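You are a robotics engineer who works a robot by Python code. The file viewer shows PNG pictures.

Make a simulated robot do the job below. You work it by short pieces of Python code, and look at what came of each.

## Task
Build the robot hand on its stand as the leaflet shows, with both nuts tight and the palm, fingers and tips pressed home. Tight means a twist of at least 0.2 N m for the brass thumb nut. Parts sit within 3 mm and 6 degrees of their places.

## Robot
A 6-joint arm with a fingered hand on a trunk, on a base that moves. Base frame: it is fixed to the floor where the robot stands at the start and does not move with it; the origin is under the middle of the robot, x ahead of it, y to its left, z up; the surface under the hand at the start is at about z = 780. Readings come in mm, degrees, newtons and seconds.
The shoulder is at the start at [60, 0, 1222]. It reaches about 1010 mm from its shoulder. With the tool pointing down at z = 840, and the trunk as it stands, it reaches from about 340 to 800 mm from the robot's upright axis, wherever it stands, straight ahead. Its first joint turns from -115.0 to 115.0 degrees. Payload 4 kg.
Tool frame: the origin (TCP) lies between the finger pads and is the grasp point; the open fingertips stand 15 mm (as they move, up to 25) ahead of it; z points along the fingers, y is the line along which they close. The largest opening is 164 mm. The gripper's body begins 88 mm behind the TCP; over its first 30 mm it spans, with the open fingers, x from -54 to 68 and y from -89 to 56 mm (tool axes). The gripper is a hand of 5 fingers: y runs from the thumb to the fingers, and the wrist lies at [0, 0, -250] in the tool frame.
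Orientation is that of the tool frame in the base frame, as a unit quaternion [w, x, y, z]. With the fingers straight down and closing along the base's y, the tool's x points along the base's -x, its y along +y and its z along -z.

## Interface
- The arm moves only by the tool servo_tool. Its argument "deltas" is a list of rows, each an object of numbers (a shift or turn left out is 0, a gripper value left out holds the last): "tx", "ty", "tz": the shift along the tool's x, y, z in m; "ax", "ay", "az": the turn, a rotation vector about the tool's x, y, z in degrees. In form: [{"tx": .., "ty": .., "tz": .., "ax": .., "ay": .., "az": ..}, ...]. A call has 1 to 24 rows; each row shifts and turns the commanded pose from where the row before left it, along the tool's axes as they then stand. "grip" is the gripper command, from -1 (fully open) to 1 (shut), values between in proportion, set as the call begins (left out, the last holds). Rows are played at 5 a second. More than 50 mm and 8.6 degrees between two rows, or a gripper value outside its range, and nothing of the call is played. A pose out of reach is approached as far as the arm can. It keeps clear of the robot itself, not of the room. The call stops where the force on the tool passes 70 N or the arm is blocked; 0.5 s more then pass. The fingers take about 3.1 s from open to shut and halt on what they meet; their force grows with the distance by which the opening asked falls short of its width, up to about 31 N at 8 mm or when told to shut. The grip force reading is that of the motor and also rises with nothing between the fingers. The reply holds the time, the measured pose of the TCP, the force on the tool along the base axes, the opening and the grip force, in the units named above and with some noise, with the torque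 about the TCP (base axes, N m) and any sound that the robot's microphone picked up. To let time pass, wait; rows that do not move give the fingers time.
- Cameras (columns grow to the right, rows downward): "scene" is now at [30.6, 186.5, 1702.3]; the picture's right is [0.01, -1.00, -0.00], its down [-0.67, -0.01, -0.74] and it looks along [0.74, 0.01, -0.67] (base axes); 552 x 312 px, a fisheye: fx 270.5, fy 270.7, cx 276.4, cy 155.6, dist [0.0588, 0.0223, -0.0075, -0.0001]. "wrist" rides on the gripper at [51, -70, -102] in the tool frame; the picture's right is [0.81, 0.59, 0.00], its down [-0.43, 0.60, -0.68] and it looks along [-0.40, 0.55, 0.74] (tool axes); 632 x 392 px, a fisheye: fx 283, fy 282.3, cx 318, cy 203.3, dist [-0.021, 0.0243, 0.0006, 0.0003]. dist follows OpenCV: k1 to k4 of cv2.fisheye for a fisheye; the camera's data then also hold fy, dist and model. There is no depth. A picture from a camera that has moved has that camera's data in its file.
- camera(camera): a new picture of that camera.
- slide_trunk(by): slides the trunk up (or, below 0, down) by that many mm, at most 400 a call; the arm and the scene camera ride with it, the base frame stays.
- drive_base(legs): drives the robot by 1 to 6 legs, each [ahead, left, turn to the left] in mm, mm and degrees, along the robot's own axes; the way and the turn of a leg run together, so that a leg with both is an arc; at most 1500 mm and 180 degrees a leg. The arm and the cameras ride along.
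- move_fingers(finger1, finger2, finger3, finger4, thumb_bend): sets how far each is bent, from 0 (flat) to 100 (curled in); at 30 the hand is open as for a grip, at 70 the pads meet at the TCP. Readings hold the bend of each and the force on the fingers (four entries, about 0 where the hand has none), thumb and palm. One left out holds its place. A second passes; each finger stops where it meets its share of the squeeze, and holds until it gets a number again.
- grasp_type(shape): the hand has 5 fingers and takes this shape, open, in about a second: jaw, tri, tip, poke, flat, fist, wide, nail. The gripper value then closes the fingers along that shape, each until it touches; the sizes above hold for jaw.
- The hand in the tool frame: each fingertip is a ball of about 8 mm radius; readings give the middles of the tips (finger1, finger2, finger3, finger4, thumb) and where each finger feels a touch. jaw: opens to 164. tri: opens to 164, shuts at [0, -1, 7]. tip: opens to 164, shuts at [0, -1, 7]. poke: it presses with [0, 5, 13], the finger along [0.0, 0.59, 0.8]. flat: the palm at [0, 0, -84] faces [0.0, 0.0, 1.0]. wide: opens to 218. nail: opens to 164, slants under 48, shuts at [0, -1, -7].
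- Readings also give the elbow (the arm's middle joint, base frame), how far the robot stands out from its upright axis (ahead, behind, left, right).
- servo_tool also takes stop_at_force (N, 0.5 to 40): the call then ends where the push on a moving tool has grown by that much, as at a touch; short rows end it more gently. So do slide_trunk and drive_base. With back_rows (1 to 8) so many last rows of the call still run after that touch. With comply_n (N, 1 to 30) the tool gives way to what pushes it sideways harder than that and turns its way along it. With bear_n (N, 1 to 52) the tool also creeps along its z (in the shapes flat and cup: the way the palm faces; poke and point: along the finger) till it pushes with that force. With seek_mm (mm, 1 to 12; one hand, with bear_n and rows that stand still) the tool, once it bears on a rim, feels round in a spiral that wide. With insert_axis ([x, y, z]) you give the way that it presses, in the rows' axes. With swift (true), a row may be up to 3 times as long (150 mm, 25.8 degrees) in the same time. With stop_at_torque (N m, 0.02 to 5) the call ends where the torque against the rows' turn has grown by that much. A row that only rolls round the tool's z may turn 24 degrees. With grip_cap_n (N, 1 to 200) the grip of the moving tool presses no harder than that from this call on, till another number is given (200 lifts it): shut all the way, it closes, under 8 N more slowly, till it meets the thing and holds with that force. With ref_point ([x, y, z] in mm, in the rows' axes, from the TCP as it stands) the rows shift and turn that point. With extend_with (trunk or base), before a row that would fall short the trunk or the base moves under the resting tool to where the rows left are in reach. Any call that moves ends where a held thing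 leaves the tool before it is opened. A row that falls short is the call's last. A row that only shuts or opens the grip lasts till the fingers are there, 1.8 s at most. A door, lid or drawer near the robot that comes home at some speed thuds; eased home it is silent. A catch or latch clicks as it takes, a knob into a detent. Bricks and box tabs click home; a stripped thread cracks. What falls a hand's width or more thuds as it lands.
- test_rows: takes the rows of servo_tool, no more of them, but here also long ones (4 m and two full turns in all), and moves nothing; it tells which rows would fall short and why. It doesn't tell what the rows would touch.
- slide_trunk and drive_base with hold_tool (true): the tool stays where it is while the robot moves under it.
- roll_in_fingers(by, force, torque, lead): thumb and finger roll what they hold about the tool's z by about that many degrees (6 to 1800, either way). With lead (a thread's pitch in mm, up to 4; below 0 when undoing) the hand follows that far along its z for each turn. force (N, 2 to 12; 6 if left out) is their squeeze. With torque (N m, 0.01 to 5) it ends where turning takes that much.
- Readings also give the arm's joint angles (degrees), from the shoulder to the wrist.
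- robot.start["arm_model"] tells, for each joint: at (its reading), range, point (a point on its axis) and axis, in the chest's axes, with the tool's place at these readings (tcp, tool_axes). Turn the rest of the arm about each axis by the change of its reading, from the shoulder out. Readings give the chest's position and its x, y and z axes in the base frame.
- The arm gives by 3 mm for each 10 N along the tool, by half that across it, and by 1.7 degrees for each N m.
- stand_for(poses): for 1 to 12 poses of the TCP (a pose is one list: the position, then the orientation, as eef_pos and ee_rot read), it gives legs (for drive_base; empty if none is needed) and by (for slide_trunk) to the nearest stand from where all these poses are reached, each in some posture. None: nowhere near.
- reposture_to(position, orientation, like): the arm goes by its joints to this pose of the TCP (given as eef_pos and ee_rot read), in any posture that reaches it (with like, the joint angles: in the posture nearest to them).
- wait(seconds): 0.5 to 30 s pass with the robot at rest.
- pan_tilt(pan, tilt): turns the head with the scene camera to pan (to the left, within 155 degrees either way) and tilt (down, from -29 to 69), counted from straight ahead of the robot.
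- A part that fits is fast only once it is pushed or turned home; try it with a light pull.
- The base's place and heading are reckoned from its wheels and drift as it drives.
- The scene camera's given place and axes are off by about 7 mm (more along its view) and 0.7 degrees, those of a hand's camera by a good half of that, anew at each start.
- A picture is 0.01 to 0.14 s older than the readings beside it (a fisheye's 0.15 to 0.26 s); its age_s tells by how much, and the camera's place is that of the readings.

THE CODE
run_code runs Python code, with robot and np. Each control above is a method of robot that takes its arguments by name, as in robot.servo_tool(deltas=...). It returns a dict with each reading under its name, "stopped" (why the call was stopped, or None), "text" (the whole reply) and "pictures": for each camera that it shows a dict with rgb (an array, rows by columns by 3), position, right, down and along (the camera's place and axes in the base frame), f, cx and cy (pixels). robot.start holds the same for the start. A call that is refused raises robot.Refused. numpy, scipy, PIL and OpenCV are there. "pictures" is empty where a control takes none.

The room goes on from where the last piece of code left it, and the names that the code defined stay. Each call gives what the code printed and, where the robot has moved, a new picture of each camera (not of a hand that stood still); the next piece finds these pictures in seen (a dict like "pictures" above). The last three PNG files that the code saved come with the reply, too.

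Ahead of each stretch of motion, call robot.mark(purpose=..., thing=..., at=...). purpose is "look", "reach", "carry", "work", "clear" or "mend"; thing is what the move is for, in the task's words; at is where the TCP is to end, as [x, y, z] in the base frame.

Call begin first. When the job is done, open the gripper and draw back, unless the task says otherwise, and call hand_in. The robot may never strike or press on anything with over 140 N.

Request:
begin()

```text
The code runs in /workdir/runs/start0.
time: 0.0
eef_pos: [401.4, -328.1, 1148.4]
ee_rot: [0.0, -0.001, 1.0, -0.001]
ft_force: [-0.3, 0.4, 0.2]
torque: [-0.01, 0.01, 0.03]
opening: 164.2
gripper_force: 0.1
shape: jaw
bend: [30.0, 30.0, 30.0, 30.0, 30.0]
finger forces: [0.1, 0.0, 0.0, 0.0, 0.1, 0.0]
fingertips: [[85.2, -27.6, 6.8], [53.1, 73.0, 7.4], [-52.7, 72.6, 7.3], [-84.7, -28.4, 6.2], [0.5, -90.0, 7.2]]
joint angles: [43.9, 10.3, 0.0, 108.9, 0.0, 60.8, -133.9]
elbow: [134.3, -72.3, 1561.5]
trunk travel left (down, up): [-750.0, 240.0]
robot x, y, heading: [2.1, 1.2, 0.3]
stands out: [499.0, 308.0, 308.0, 427.0]
chest position: [0.9, 0.5, 1221.3]
chest axes: [[1.0, 0.0, -0.0007], [0.0, 1.0, 0.0002], [0.0007, -0.0002, 1.0]]
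head pan, tilt: [0.9, 42.4]
at 0 s; pictures: scene, wrist
```

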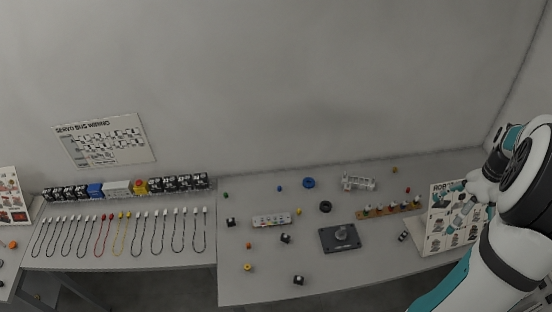

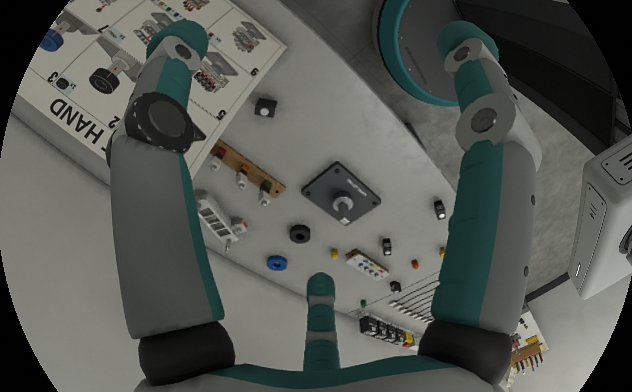

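```python
from PIL import Image
import cv2
print(robot.start.keys())
for k,v in robot.start['pictures'].items():
    print(k,{a:(b if a!='rgb' else b.shape) for a,b in v.items()})
print(robot.start['arm_model'])
def crop(p,box,s,name):
    im=Image.fromarray(p['rgb'] if isinstance(p,dict) else p).crop(box)
    im=im.resize((int(im.width*s),int(im.height*s)),Image.BICUBIC); im.save(name)
crop(robot.start['pictures']['scene'],(200,140,552,312),4,'a.png')
crop(robot.start['pictures']['wrist'],(0,0,400,300),4,'b.png')
```

```text
dict_keys(['stopped', 'text', 'time', 'eef_pos', 'ee_rot', 'ft_force', 'torque', 'opening', 'gripper_force', 'shape', 'bend', 'finger forces', 'fingertips', 'joint angles', 'elbow', 'trunk travel left (down, up)', 'robot x, y, heading', 'stands out', 'chest position', 'chest axes', 'head pan, tilt', 'pictures', 'arm_model'])
scene {'position': array([  30.6,  186.5, 1702.3]), 'right': array([ 1.500e-02, -9.999e-01, -2.000e-04]), 'down': array([-0.6745, -0.01  , -0.7382]), 'along': array([ 0.7381,  0.0112, -0.6746]), 'f': 270.5, 'cx': 276.4, 'cy': 155.6, 'fy': 270.7, 'dist': array([ 0.0588,  0.0223, -0.0075, -0.0001]), 'model': 'fisheye', 'age_s': 0.223, 'rgb': (312, 552, 3)}
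wrist {'position': array([ 352.3, -398.5, 1250.8]), 'right': array([-0.8086,  0.5884,  0.0014]), 'down': array([0.4346, 0.5957, 0.6754]), 'along': array([ 0.3967,  0.5467, -0.7374]), 'f': 283.0, 'cx': 318.0, 'cy': 203.3, 'fy': 282.3, 'dist': array([-0.021 ,  0.0243,  0.0006,  0.0003]), 'model': 'fisheye', 'age_s': 0.201, 'rgb': (392, 632, 3)}
{'at': [43.85, 10.27, 0.0, 108.94, -0.01, 60.79, -133.85], 'range': [[-112.0, 112.0], [-18.0, 155.0], [0.0, 0.0], [2.0, 147.0], [-164.0, 164.0], [-81.0, 81.0], [-172.0, 172.0]], 'point': [[59.2, 0.2, -99.6], [59.1, 0.2, 0.4], [72.6, -12.8, 104.5], [131.8, -69.9, 340.6], [227.0, -161.3, 311.6], [400.1, -327.5, 177.6], [400.1, -327.5, 107.6]], 'axis': [[0.0007, -0.0002, -1.0], [0.6928, 0.7211, 0.0004], [0.0, 0.0, 0.0], [0.6928, 0.7211, 0.0004], [0.6298, -0.6048, -0.4874], [0.6928, 0.7211, 0.0003], [0.0007, -0.0003, -1.0]], 'slides': [False, False, False, False, False, False, False], 'tcp': [400.3, -327.6, -72.4], 'tool_axes': [[-1.0, -0.0001, -0.0007], [-0.0001, 1.0, -0.0003], [0.0007, -0.0003, -1.0]]}
at 0 s; pictures: a.png, b.png
```

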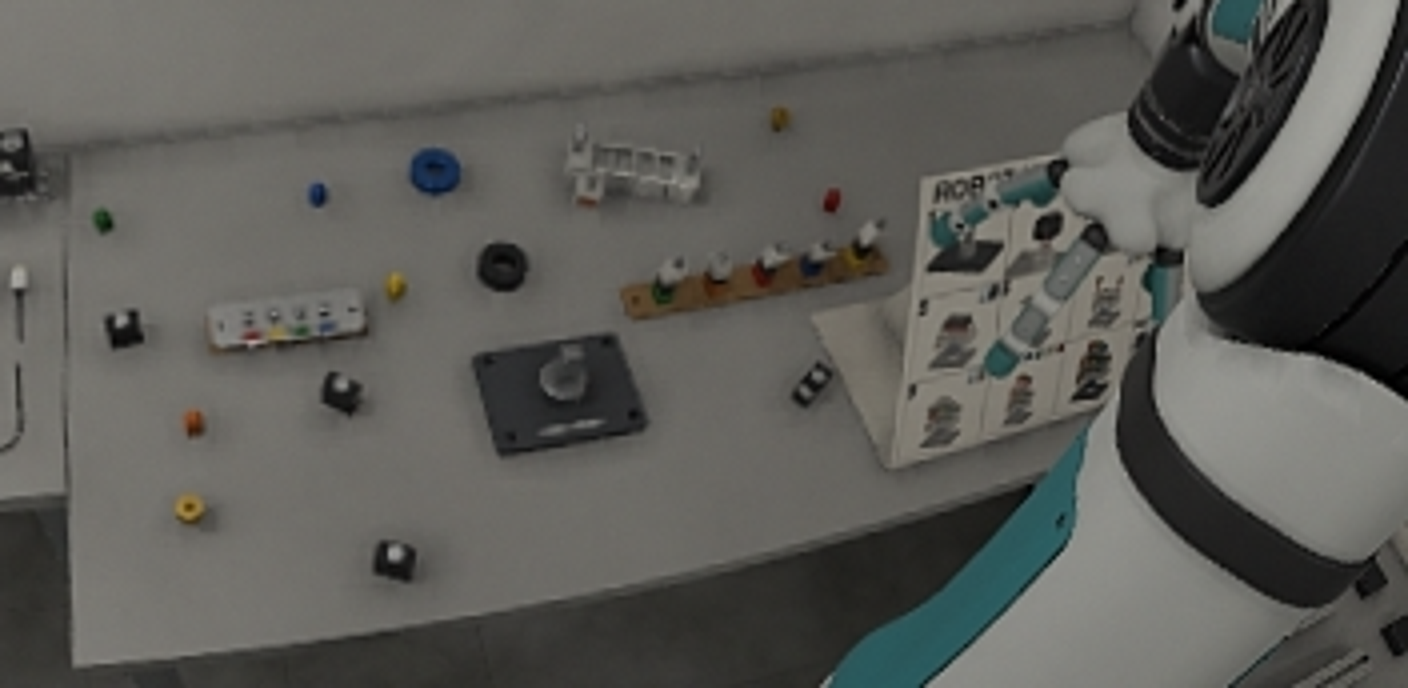

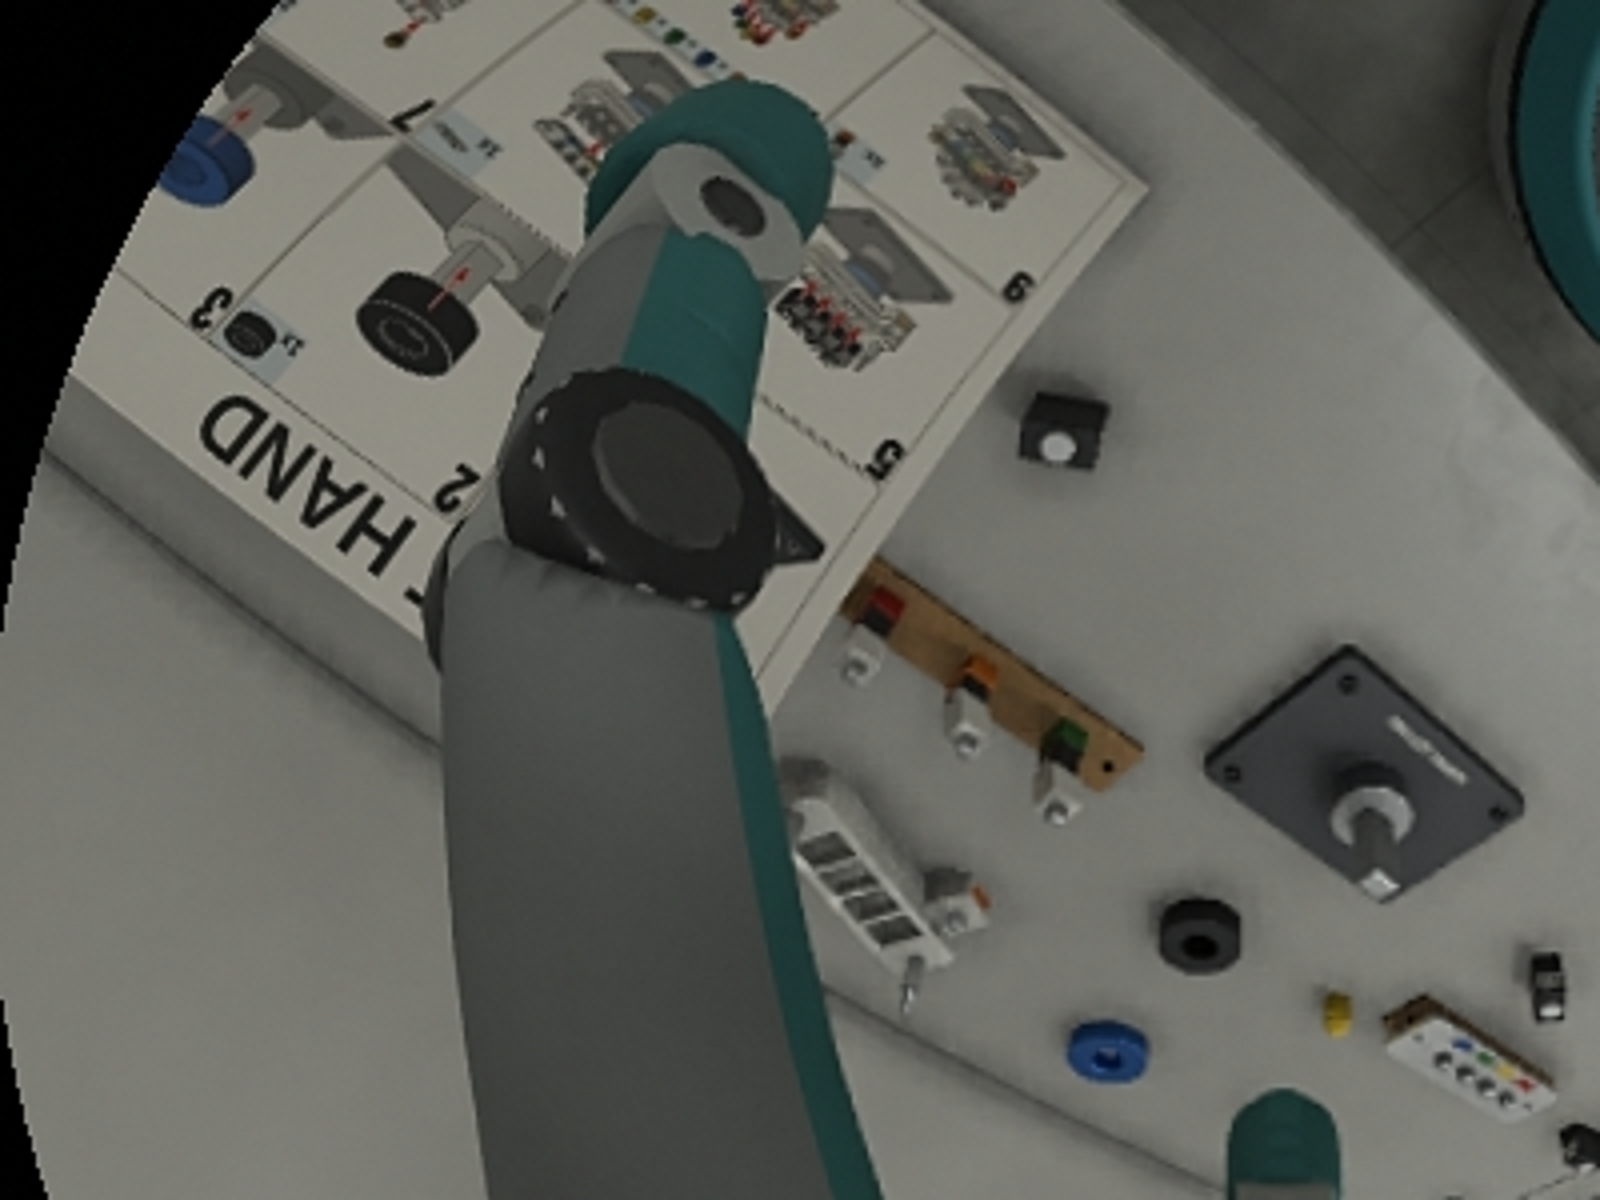

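```python
from scipy.spatial.transform import Rotation as Rot
import time, pickle
np.set_printoptions(precision=2,suppress=True,linewidth=160)
def camR(p): return np.stack([p['right'],p['down'],p['along']],1)
def ray(p,u,v):
    x=(np.asarray(u,float)-p['cx'])/p['f']; y=(np.asarray(v,float)-p['cy'])/p['fy']
    td=np.hypot(x,y); t=td.copy() if hasattr(td,'copy') else td; k=p['dist']
    for _ in range(12):
        f=t*(1+k[0]*t**2+k[1]*t**4+k[2]*t**6+k[3]*t**8)-td
        df=1+3*k[0]*t**2+5*k[1]*t**4+7*k[2]*t**6+9*k[3]*t**8
        t=t-f/df
    s=np.sin(t)/np.maximum(td,1e-9)
    d=np.stack([x*s,y*s,np.cos(t)],-1)
    return d@camR(p).T
def proj(p,P):
    c=(np.asarray(P,float)-p['position'])@camR(p)
    r=np.hypot(c[...,0],c[...,1]); t=np.arctan2(r,c[...,2]); k=p['dist']
    td=t*(1+k[0]*t**2+k[1]*t**4+k[2]*t**6+k[3]*t**8)
    s=td/np.maximum(r,1e-9)
    return np.stack([p['cx']+p['f']*c[...,0]*s,p['cy']+p['fy']*c[...,1]*s],-1)
def onz(p,u,v,z):
    d=ray(p,u,v); return p['position']+d*((z-p['position'][2])/d[...,2])[...,None]
def tri(obs):
    A=np.zeros((3,3));b=np.zeros(3)
    for p,u,v in obs:
        d=ray(p,u,v);M=np.eye(3)-np.outer(d,d);A+=M;b+=M@p['position']
    X=np.linalg.solve(A,b)
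    return X,[proj(p,X)-np.array([u,v]) for p,u,v in obs]
S0=robot.start['pictures']['scene'];W0=robot.start['pictures']['wrist']
pts={'black':((502,266),(1200,937)),'blue':((435,170),(1108,1052)),'post top':((571,350),(1381,882)),'servoR':((818,378),(1057,447)),'yel':((395,286),(1337,1013)),'green f':((675,264),(1057,812)),'screwFL':((511,437),(1499,812)),'screwFR':((634,413),(1348,683)),'screwBR':((608,341),(1232,773)),'leafBL':((892,467),(1148,188)),'stud':((580,128),(907,1005))}
for k,(a,b) in pts.items():
    X,e=tri([(S0,200+a[0]/4-.5,140+a[1]/4-.5),(W0,b[0]/4-.5,b[1]/4-.5)]);print(k,X,np.array(e).ravel())
for k,a in {'leafTL':(922,178),'green tip':(103,220),'blue tip':(317,194),'orange':(193,422),'brass':(190,508),'s1':(124,328),'s2':(341,392),'s3':(395,560),'plate':(287,318),'red':(832,200),'yel2':(780,118),'tblFL':(75,665),'tblBL':(70,155),'tblBR':(1135,25),'tblF':(1030,483)}.items():
    print(k,onz(S0,200+a[0]/4-.5,140+a[1]/4-.5,785))
r=robot.camera(camera='scene');print(r.keys(), r['text'])
```

```text
black [700.19  -5.03 799.12] [ 0.    1.92 -2.15  2.45]
blue [835.17  56.95 795.93] [-0.21  2.12 -2.26  2.47]
post top [550.6  -44.82 869.44] [ 0.27  2.27 -2.7   3.27]
servoR [ 536.6  -300.04  829.42] [ 0.35  1.37 -2.09  2.65]
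yel [674.63 107.45 799.65] [ 0.03  1.93 -1.94  2.26]
green f [ 654.91 -167.53  858.78] [ 0.03  1.98 -2.71  3.05]
screwFL [499.47   5.79 804.74] [ 0.36  1.8  -1.95  2.42]
screwFR [ 519.33 -114.61  806.07] [ 0.44  1.97 -2.43  3.06]
screwBR [ 601.1  -101.55  805.37] [ 0.23  2.03 -2.49  2.98]
leafBL [ 442.52 -359.11  814.5 ] [ 0.71  1.3  -1.97  3.08]
stud [ 852.01 -101.94  848.68] [-0.33  1.9  -2.4   2.44]
leafTL [ 839.01 -554.92  785.  ]
green tip [777.25 423.1  785.  ]
blue tip [820.36 188.03 785.  ]
orange [531.62 302.6  785.  ]
brass [442.62 298.48 785.  ]
s1 [636.54 381.52 785.  ]
s2 [567.75 162.58 785.  ]
s3 [395.7  115.97 785.  ]
plate [653.62 216.87 785.  ]
red [ 807.27 -418.21  785.  ]
yel2 [ 943.41 -392.37  785.  ]
tblFL [291.54 384.06 785.  ]
tblBL [873.48 476.76 785.  ]
tblBR [ 1144.81 -1092.81   785.  ]
tblF [ 427.82 -526.46  785.  ]
dict_keys(['stopped', 'text', 'taken', 'pictures']) taken
at 0 s; pictures: none, as the robot has not moved
```

```python
def avg(cam,n=8):
    ps=[robot.camera(camera=cam)['pictures'][cam] for _ in range(n)]
    p=dict(ps[-1]); p['rgb']=np.clip(np.mean([q['rgb'].astype(float) for q in ps],0),0,255); p['rgbf']=p['rgb'].astype(np.float32); p['rgb']=p['rgb'].round().astype(np.uint8)
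    p['position']=np.mean([q['position'] for q in ps],0)
    for k in('right','down','along'):
        v=np.mean([q[k] for q in ps],0);p[k]=v/np.linalg.norm(v)
    p['all']=ps
    return p
t=time.time();S1=avg('scene');W1=avg('wrist');print(time.time()-t)
print(np.std([q['rgb'].astype(float) for q in S1['all']],0).mean(),np.std([q['rgb'].astype(float) for q in W1['all']],0).mean())
print([q['position'] for q in W1['all']])
def show(p,box,s,name,gain=1.5,grid=0):
    a=p['rgbf'] if 'rgbf' in p else p['rgb'].astype(np.float32)
    x0,y0,x1,y1=box
    a=cv2.resize(a[y0:y1,x0:x1],None,fx=s,fy=s,interpolation=cv2.INTER_CUBIC)
    a=np.clip(a*gain,0,255).astype(np.uint8).copy()
    if grid:
        for u in range((x0//grid+1)*grid,x1,grid):
            X=int((u-x0+.5)*s);cv2.line(a,(X,0),(X,8),(255,0,0),1);cv2.putText(a,str(u),(X-12,20),0,.4,(255,0,0),1)
        for v in range((y0//grid+1)*grid,y1,grid):
            Y=int((v-y0+.5)*s);cv2.line(a,(0,Y),(8,Y),(255,0,0),1);cv2.putText(a,str(v),(10,Y+4),0,.4,(255,0,0),1)
    if name: Image.fromarray(a).save(name)
    return a
for k,(a,b) in {'5':((923,309),(888,462)),'9':((913,391),(1017,288)),'BL':((892,467),(1148,188))}.items():
    X,e=tri([(S0,200+a[0]/4-.5,140+a[1]/4-.5),(W0,b[0]/4-.5,b[1]/4-.5)]);print(k,X,np.array(e).ravel())
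show(S1,(390,160,520,280),9,'a.png',grid=10)
show(S1,(210,155,430,295),7,'b.png',grid=10)
```

```text
9.313275337219238
0.6907409176547374 3.914658935934034
[array([ 352.3, -398.5, 1250.8]), array([ 352.3, -398.5, 1250.8]), array([ 352.3, -398.5, 1250.8]), array([ 352.3, -398.5, 1250.8]), array([ 352.3, -398.5, 1250.8]), array([ 352.3, -398.5, 1250.8]), array([ 352.3, -398.5, 1250.8]), array([ 352.3, -398.5, 1250.8])]
5 [ 529.31 -357.82  949.98] [ 0.25  1.56 -3.03  3.63]
9 [ 486.39 -365.71  879.33] [ 0.54  1.43 -2.43  3.4 ]
BL [ 442.52 -359.11  814.5 ] [ 0.71  1.3  -1.97  3.08]
at 0 s; pictures: a.png, b.png
```

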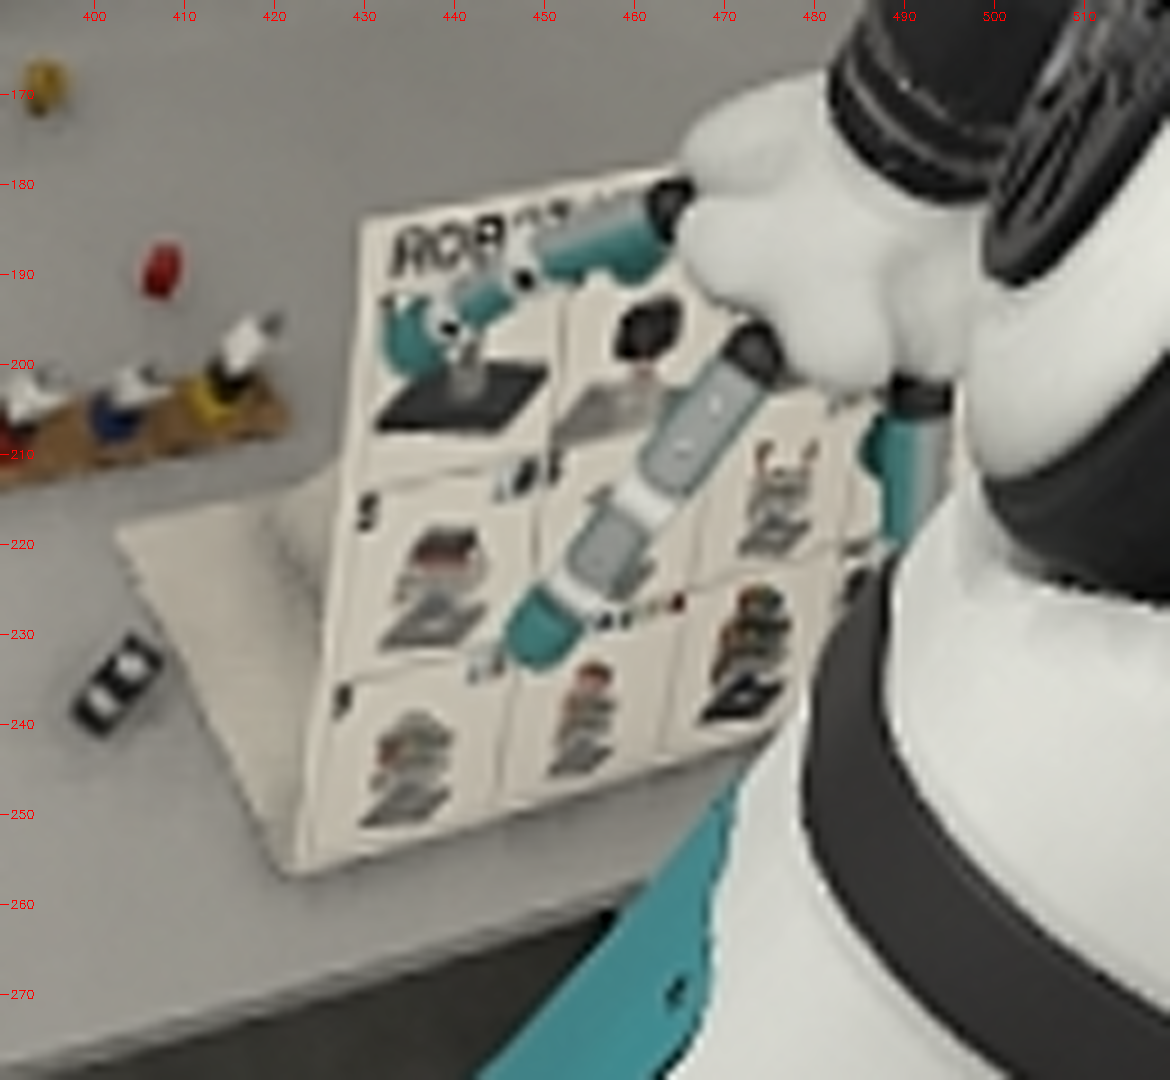

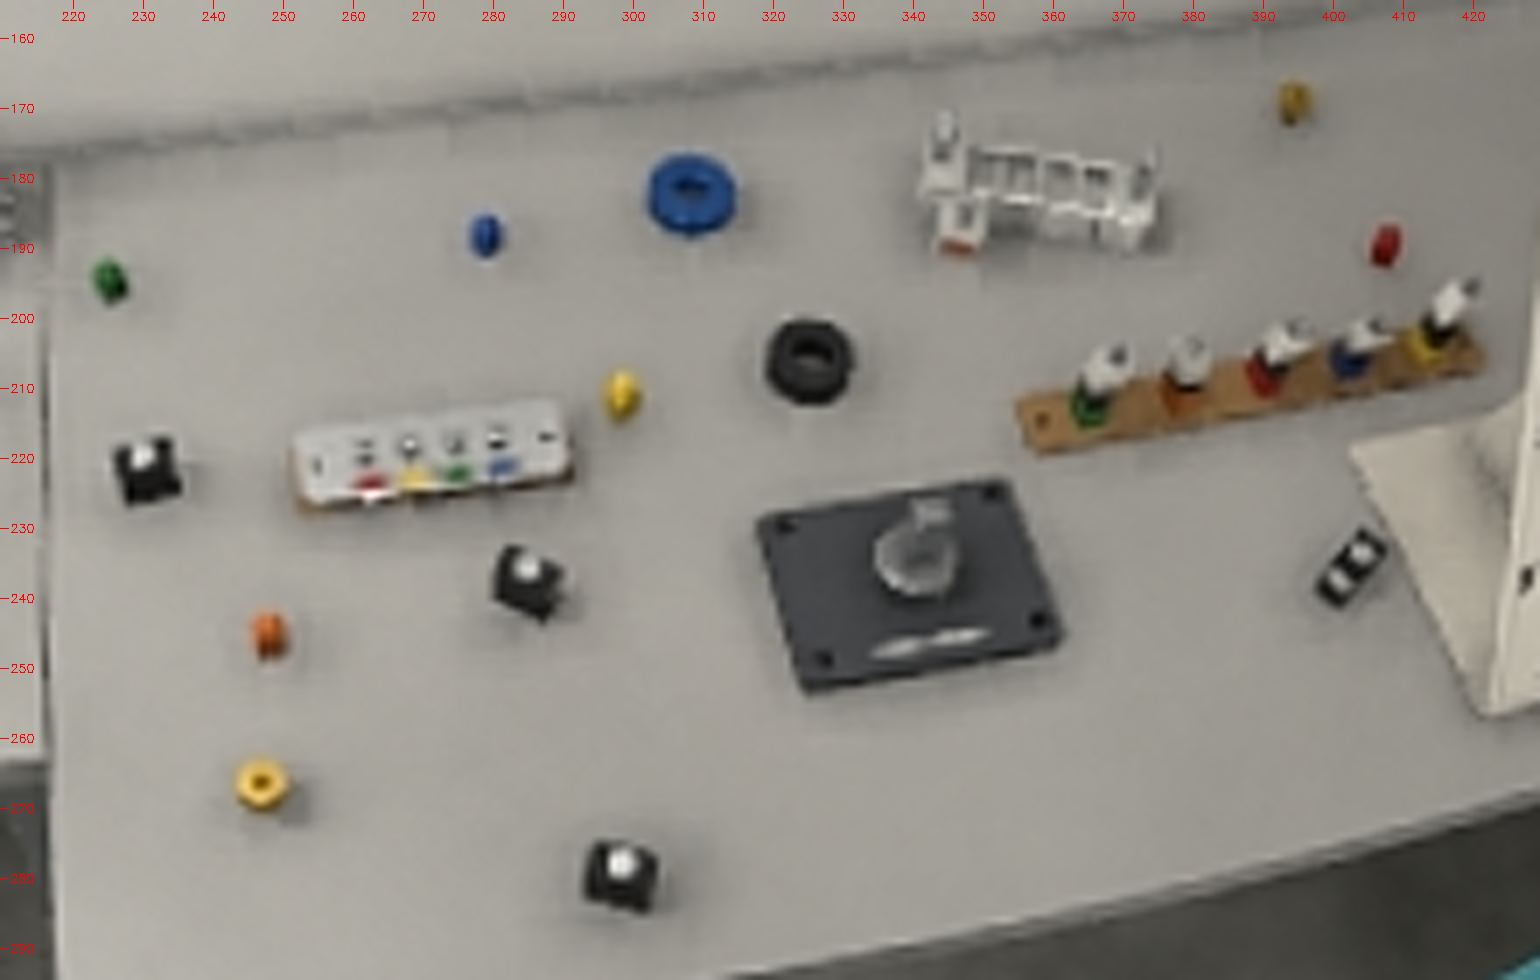

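```python
for z in (785,800):
    print(onz(S1,422.5,257.,z),onz(S1,473.,241.5,z),onz(S1,402.5,219.,z))
R0=np.diag([-1.,1,-1])
def Rd(yaw): return Rot.from_euler('z',yaw,degrees=True).as_matrix()@R0
def q2R(q): return Rot.from_quat([q[1],q[2],q[3],q[0]]).as_matrix()
def R2q(R):
    q=Rot.from_matrix(R).as_quat(); return [float(q[3]),float(q[0]),float(q[1]),float(q[2])]
last=dict(robot.start)
def pose(r=None):
    r=r or last
    return np.array(r['eef_pos'],float),q2R(r['ee_rot'])
def rows_from(P,R,poses):
    rows=[]
    for p,r in poses:
        d=R.T@(p-P)/1000; a=Rot.from_matrix(R.T@r).as_rotvec(degrees=True)
        rows.append(dict(tx=float(d[0]),ty=float(d[1]),tz=float(d[2]),ax=float(a[0]),ay=float(a[1]),az=float(a[2])))
        P,R=p,r
    return rows
P,R=pose()
print(robot.test_rows(deltas=rows_from(P,R,[(np.array([430.,-530,1020]),Rd(-48))]))['text'])
# leaflet rectified from the start wrist picture
def rect(p,O,ex,ey,w,h,s,gain=1.6):
    U,V=np.meshgrid(np.arange(int(w*s))/s,np.arange(int(h*s))/s)
    X=O+U[...,None]*ex+V[...,None]*ey
    uv=proj(p,X).astype(np.float32)
    a=p['rgbf'] if 'rgbf' in p else p['rgb'].astype(np.float32)
    return np.clip(cv2.remap(a,uv[...,0],uv[...,1],cv2.INTER_CUBIC)*gain,0,255).astype(np.uint8)
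ya=np.radians(6);tl=np.radians(58)
ex=np.array([np.sin(ya),-np.cos(ya),0]);up=np.array([np.cos(ya)*np.cos(tl),np.sin(ya)*np.cos(tl),np.sin(tl)])
BL=np.array([442,-359,812.])
Image.fromarray(rect(W1,BL+up*300-ex*20,ex,-up,420,320,3)).save('a.png')
```

```text
[ 458.85 -374.89  785.  ] [ 503.68 -645.37  785.  ] [ 642.98 -340.27  785.  ]
[ 451.84 -365.71  800.  ] [ 495.94 -631.77  800.  ] [ 632.97 -331.66  800.  ]
every row is in reach
fingertips at the last pose, as now bent (base frame): [[352.0, -485.0, 1013.0], [448.0, -441.0, 1013.0], [519.0, -520.0, 1013.0], [465.0, -611.0, 1013.0], [362.0, -590.0, 1013.0]]
at 0 s; pictures: scene, wrist, a.png
```

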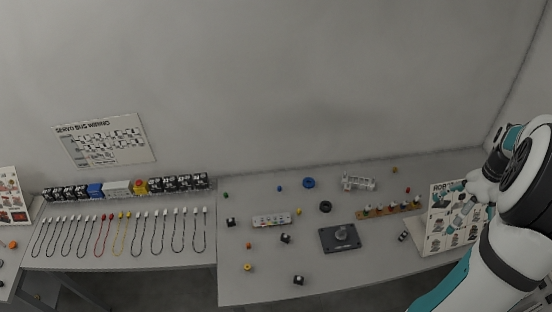

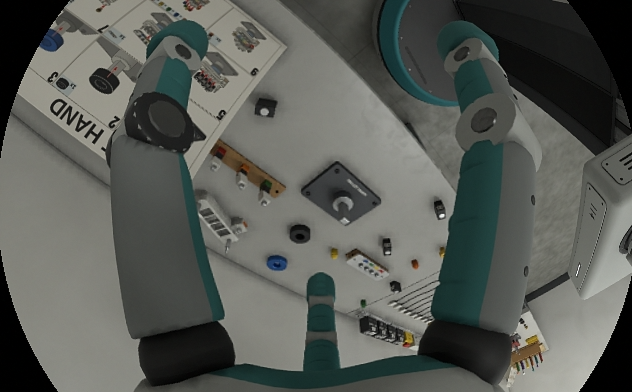

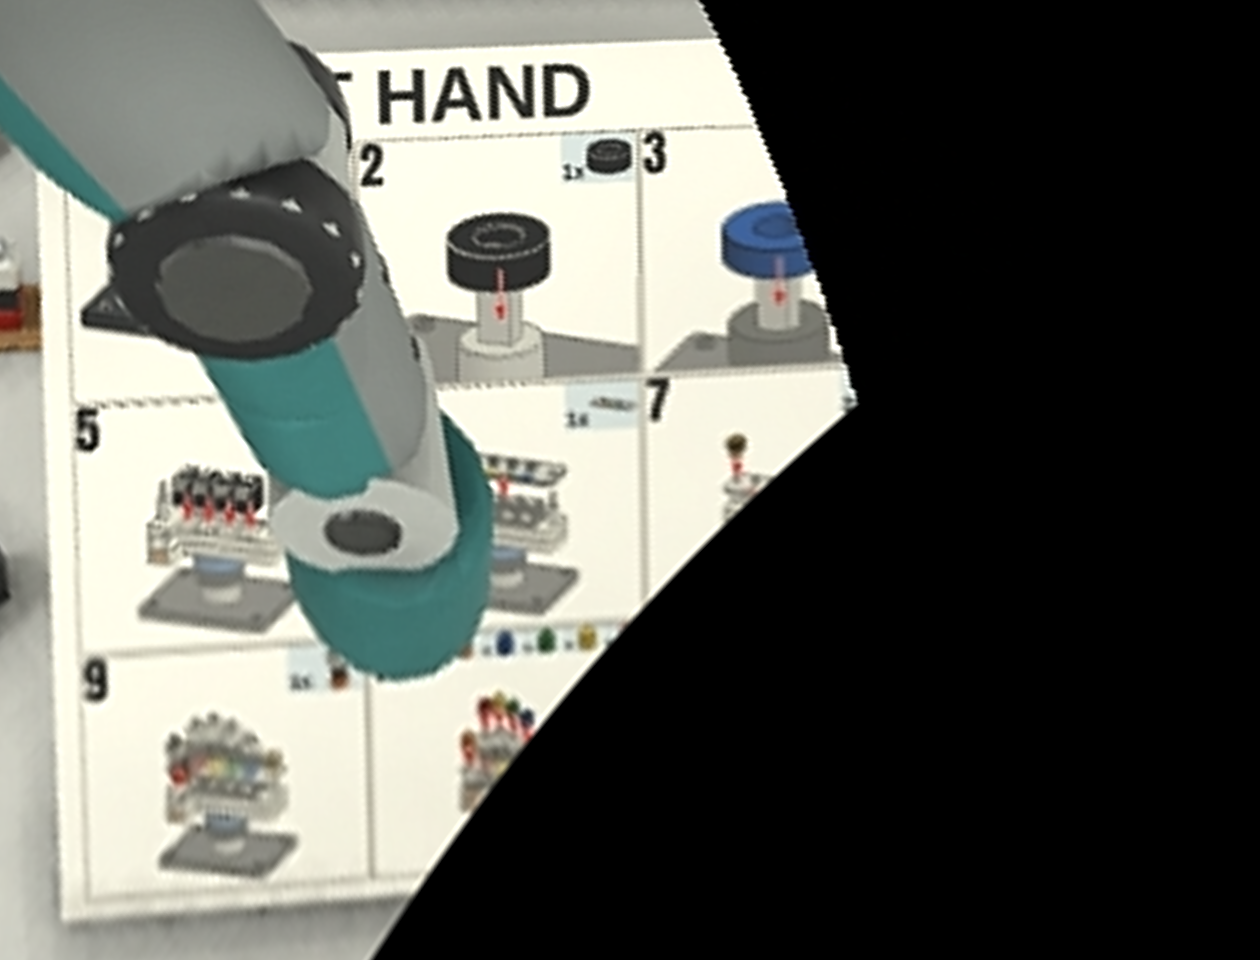

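```python
from scipy.interpolate import CubicSpline, PchipInterpolator
from scipy.spatial.transform import Slerp
LOG=[]
def brief(r):
    P,R=pose(r)
    yaw=np.degrees(np.arctan2(-R[0,1],R[1,1]))
    s=f"t={r['time']} pos={P} yaw={yaw:.1f} z_ax={np.round(R[:,2],3).tolist()} F={r['ft_force']} T={r['torque']} open={r['opening']} gf={r['gripper_force']} ff={r['finger forces']} stop={r['stopped']}"
    return s
def upd(r,quiet=False):
    global last
    last=r; LOG.append(r['text'])
    if not quiet:
        print(brief(r))
        extra=[l for l in r['text'].split('\n') if l.split(':')[0] not in ('time','eef_pos','ee_rot','ft_force','torque','opening','gripper_force','shape','bend','finger forces','fingertips','joint angles','elbow','trunk travel left (down, up)','robot x, y, heading','stands out','chest position','chest axes','head pan, tilt')]
        if extra: print('   ',' | '.join(extra))
    return r
def path(P,R,way,Rt=None,vmax=45,wmax=8,ease=True,rspan=(0,1),nmin=1):
    pts=np.array([P]+[np.array(w,float) for w in way])
    Rt=R if Rt is None else Rt
    # rounded polyline
    if len(pts)>2:
        q=[pts[0]]
        for i in range(1,len(pts)-1):
            a,b,c=pts[i-1],pts[i],pts[i+1]
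            la,lc=np.linalg.norm(a-b),np.linalg.norm(c-b)
            rr=min(la*.45,lc*.45,50)
            s,e=b+(a-b)/max(la,1e-6)*rr,b+(c-b)/max(lc,1e-6)*rr
            for t in np.linspace(0,1,12): q.append((1-t)**2*s+2*t*(1-t)*b+t*t*e)
        q.append(pts[-1]);pts=np.array(q)
    L=np.r_[0,np.cumsum(np.linalg.norm(np.diff(pts,axis=0),axis=1))]
    rv=Rot.from_matrix(Rt@R.T).as_rotvec();ang=np.degrees(np.linalg.norm(rv))
    n=nmin
    while True:
        u=np.arange(1,n+1)/n
        s=(0.55*u+0.45*(3*u**2-2*u**3)) if ease else u
        sr=np.clip((s-rspan[0])/(rspan[1]-rspan[0]),0,1)
        if np.max(np.diff(np.r_[0,s]))*L[-1]<=vmax and np.max(np.diff(np.r_[0,sr]))*ang<=wmax: break
        n+=1
    out=[]
    for a,b in zip(s,sr):
        p=np.array([np.interp(a*L[-1],L,pts[:,k]) for k in range(3)]) if L[-1]>1e-9 else pts[-1]
        out.append((p,Rot.from_rotvec(rv*b).as_matrix()@R))
    return out
def go(way,Rt=None,vmax=45,wmax=8,grip=None,still=0,rspan=(0,1),nmin=1,ease=True,quiet=False,**kw):
    P,R=pose()
    if np.ndim(way[0])==0: way=[way]
    rows=rows_from(P,R,path(P,R,way,Rt,vmax,wmax,ease,rspan,nmin))+[{} for _ in range(still)]
    rows=[r if r else {'tx':0.} for r in rows]
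    if grip is not None: kw['grip']=float(grip)
    nch=(len(rows)+23)//24; sz=(len(rows)+nch-1)//nch
    for i in range(0,len(rows),sz):
        r=upd(robot.servo_tool(deltas=rows[i:i+sz],**kw),quiet)
        if r['stopped']: break
    return r
robot.mark(purpose='look',thing='leaflet',at=[440,-560,1010])
r=upd(robot.move_fingers(finger1=0,finger2=0,finger3=0,finger4=0,thumb_bend=0));print(r['fingertips'],r['bend'])
```

```text
t=1.7 pos=[ 401.4 -327.6 1148.8] yaw=0.1 z_ax=[-0.002, -0.002, -1.0] F=[0.1, 0.8, -0.3] T=[0.0, -0.01, 0.0] open=122.6 gf=0.3 ff=[0.0, 0.1, 0.0, 0.0, 0.0, 0.0] stop=None
    mean force: [0.1, 0.02, -0.02]
[[109.5, -36.6, -9.9], [68.6, 94.8, -11.1], [-69.2, 95.1, -10.4], [-109.2, -36.5, -9.7], [0.0, -118.7, -12.8]] [9.0, 0.0, 0.0, 9.0, 0.0]
at 2 s; pictures: scene, wrist
```

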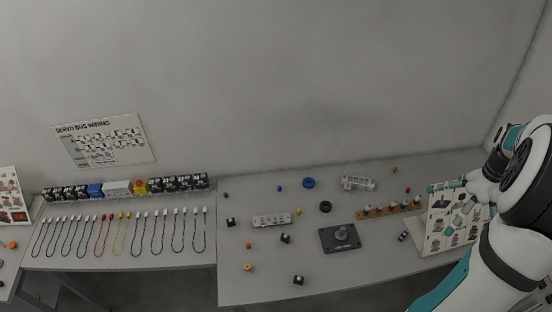

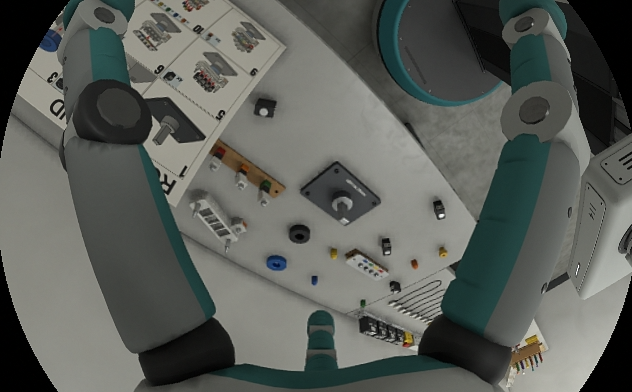

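```python
CAMP=np.array([51.,-70,-102])
def Rlook(az,tilt):
    # camera azimuth az, tool leaned by tilt toward the looking direction
    h=np.array([np.cos(np.radians(az)),np.sin(np.radians(az)),0]);ax=np.cross(h,[0,0,1.])
    return Rot.from_rotvec(ax*np.radians(tilt)).as_matrix()@Rd(az-54)
ya=np.radians(9.4);tl=np.radians(58)
ex=np.array([np.sin(ya),-np.cos(ya),0]);up=np.array([np.cos(ya)*np.cos(tl),np.sin(ya)*np.cos(tl),np.sin(tl)]);nl=np.cross(ex,up)
BL=np.array([450,-366,795.])
Rt=Rlook(5,20);cam=BL+ex*245+up*150+nl*250;T=cam-Rt@CAMP
tips=np.array(last['fingertips'])@Rt.T+T
print(nl,cam,T,Rt[:,2],(tips-BL)@nl,(tips-BL)@up)
P,R=pose()
pp=path(P,R,[T],Rt)
print([round(float(((np.array(last['fingertips'])@r.T+p-BL)@nl).min())) for p,r in pp])
tr=robot.test_rows(deltas=rows_from(P,R,pp));print(tr['text'])
if tr['text'].startswith('every'):
    robot.mark(purpose='look',thing='leaflet',at=T.tolist())
    go(T,Rt)
    W2=avg('wrist',10)
    Image.fromarray(rect(W2,BL+up*310-ex*10,ex,-up,430,330,3.6,1.2)).save('a.png')
```

```text
[-0.84 -0.14  0.53] [ 359.27 -629.35 1054.69] [ 475.11 -619.34  988.46] [ 0.34  0.03 -0.94] [177.66  95.79  52.66 110.12 190.11] [ 90.18 195.23 254.18 184.04  84.78]
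[138, 134, 122, 109, 95, 83, 73, 64, 57, 53]
every row is in reach
fingertips at the last pose, as now bent (base frame): [[378.0, -560.0, 965.0], [495.0, -506.0, 1011.0], [581.0, -610.0, 1039.0], [514.0, -727.0, 1009.0], [386.0, -697.0, 967.0]]
t=4.3 pos=[ 473.2 -620.7  987.4] yaw=-47.4 z_ax=[0.345, 0.031, -0.938] F=[-0.2, 0.5, -0.2] T=[-0.01, 0.0, 0.01] open=122.6 gf=0.0 ff=[0.1, 0.1, 0.0, 0.1, 0.1, 0.0] stop=None
    joints allow a turn about the tool's z of: [280.0, -50.0]
at 4 s; pictures: scene, wrist, a.png
```

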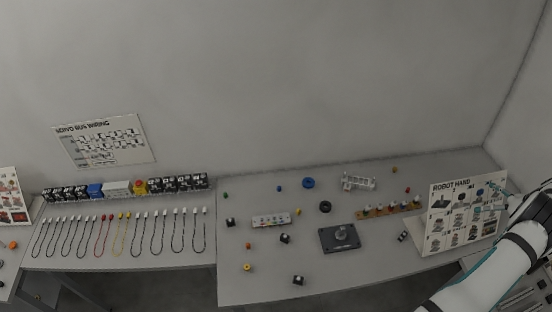

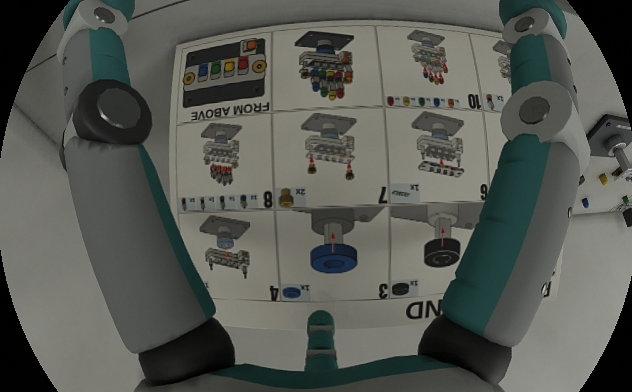

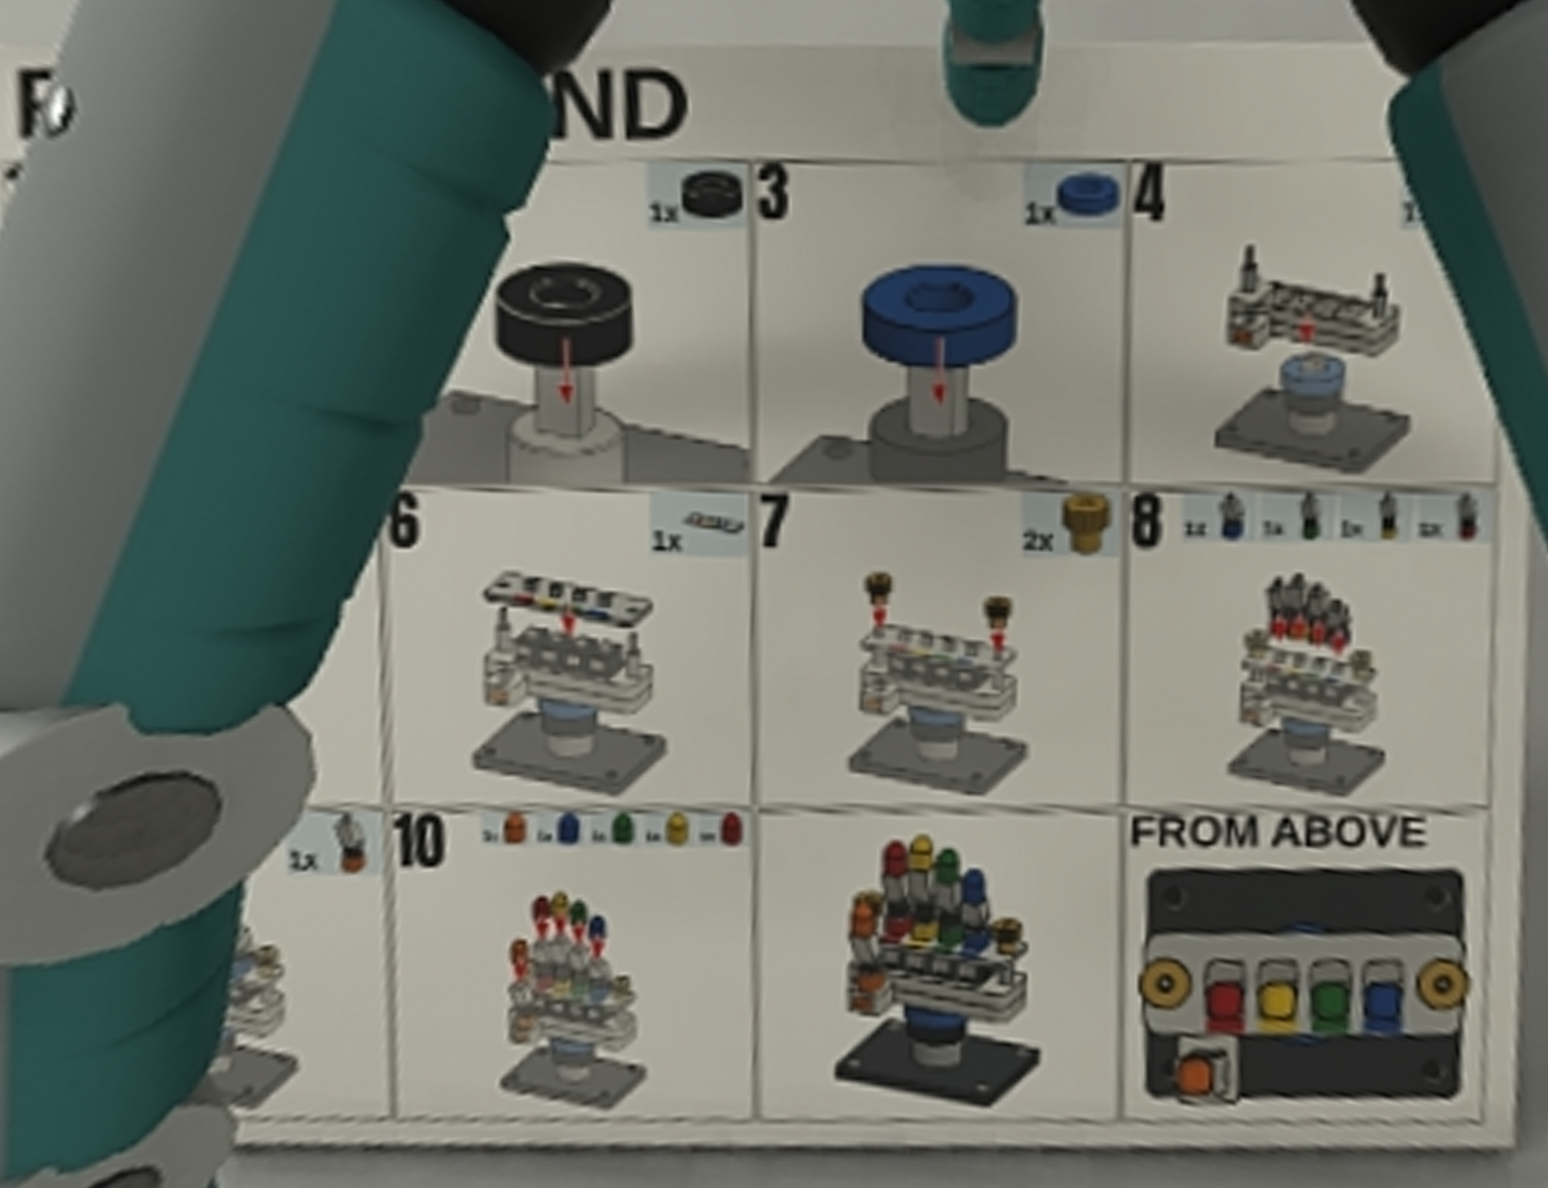

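```python
W2=avg('wrist',24)
O=BL+up*310-ex*10
def panel(p,x0,y0,w,h,s=9,g=1.3): return rect(p,O+ex*x0-up*y0,ex,-up,w,h,s,g)
Image.fromarray(panel(W2,210,222,205,92,8)).save('a.png')
Image.fromarray(np.hstack([panel(W2,312,42,105,92,8),panel(W2,312,134,105,92,8)])).save('b.png')
Image.fromarray(np.hstack([panel(W2,106,134,105,92,8),panel(W2,106,222,105,92,8)])).save('c.png')
```

```text
at 4 s; pictures: a.png, b.png, c.png
```

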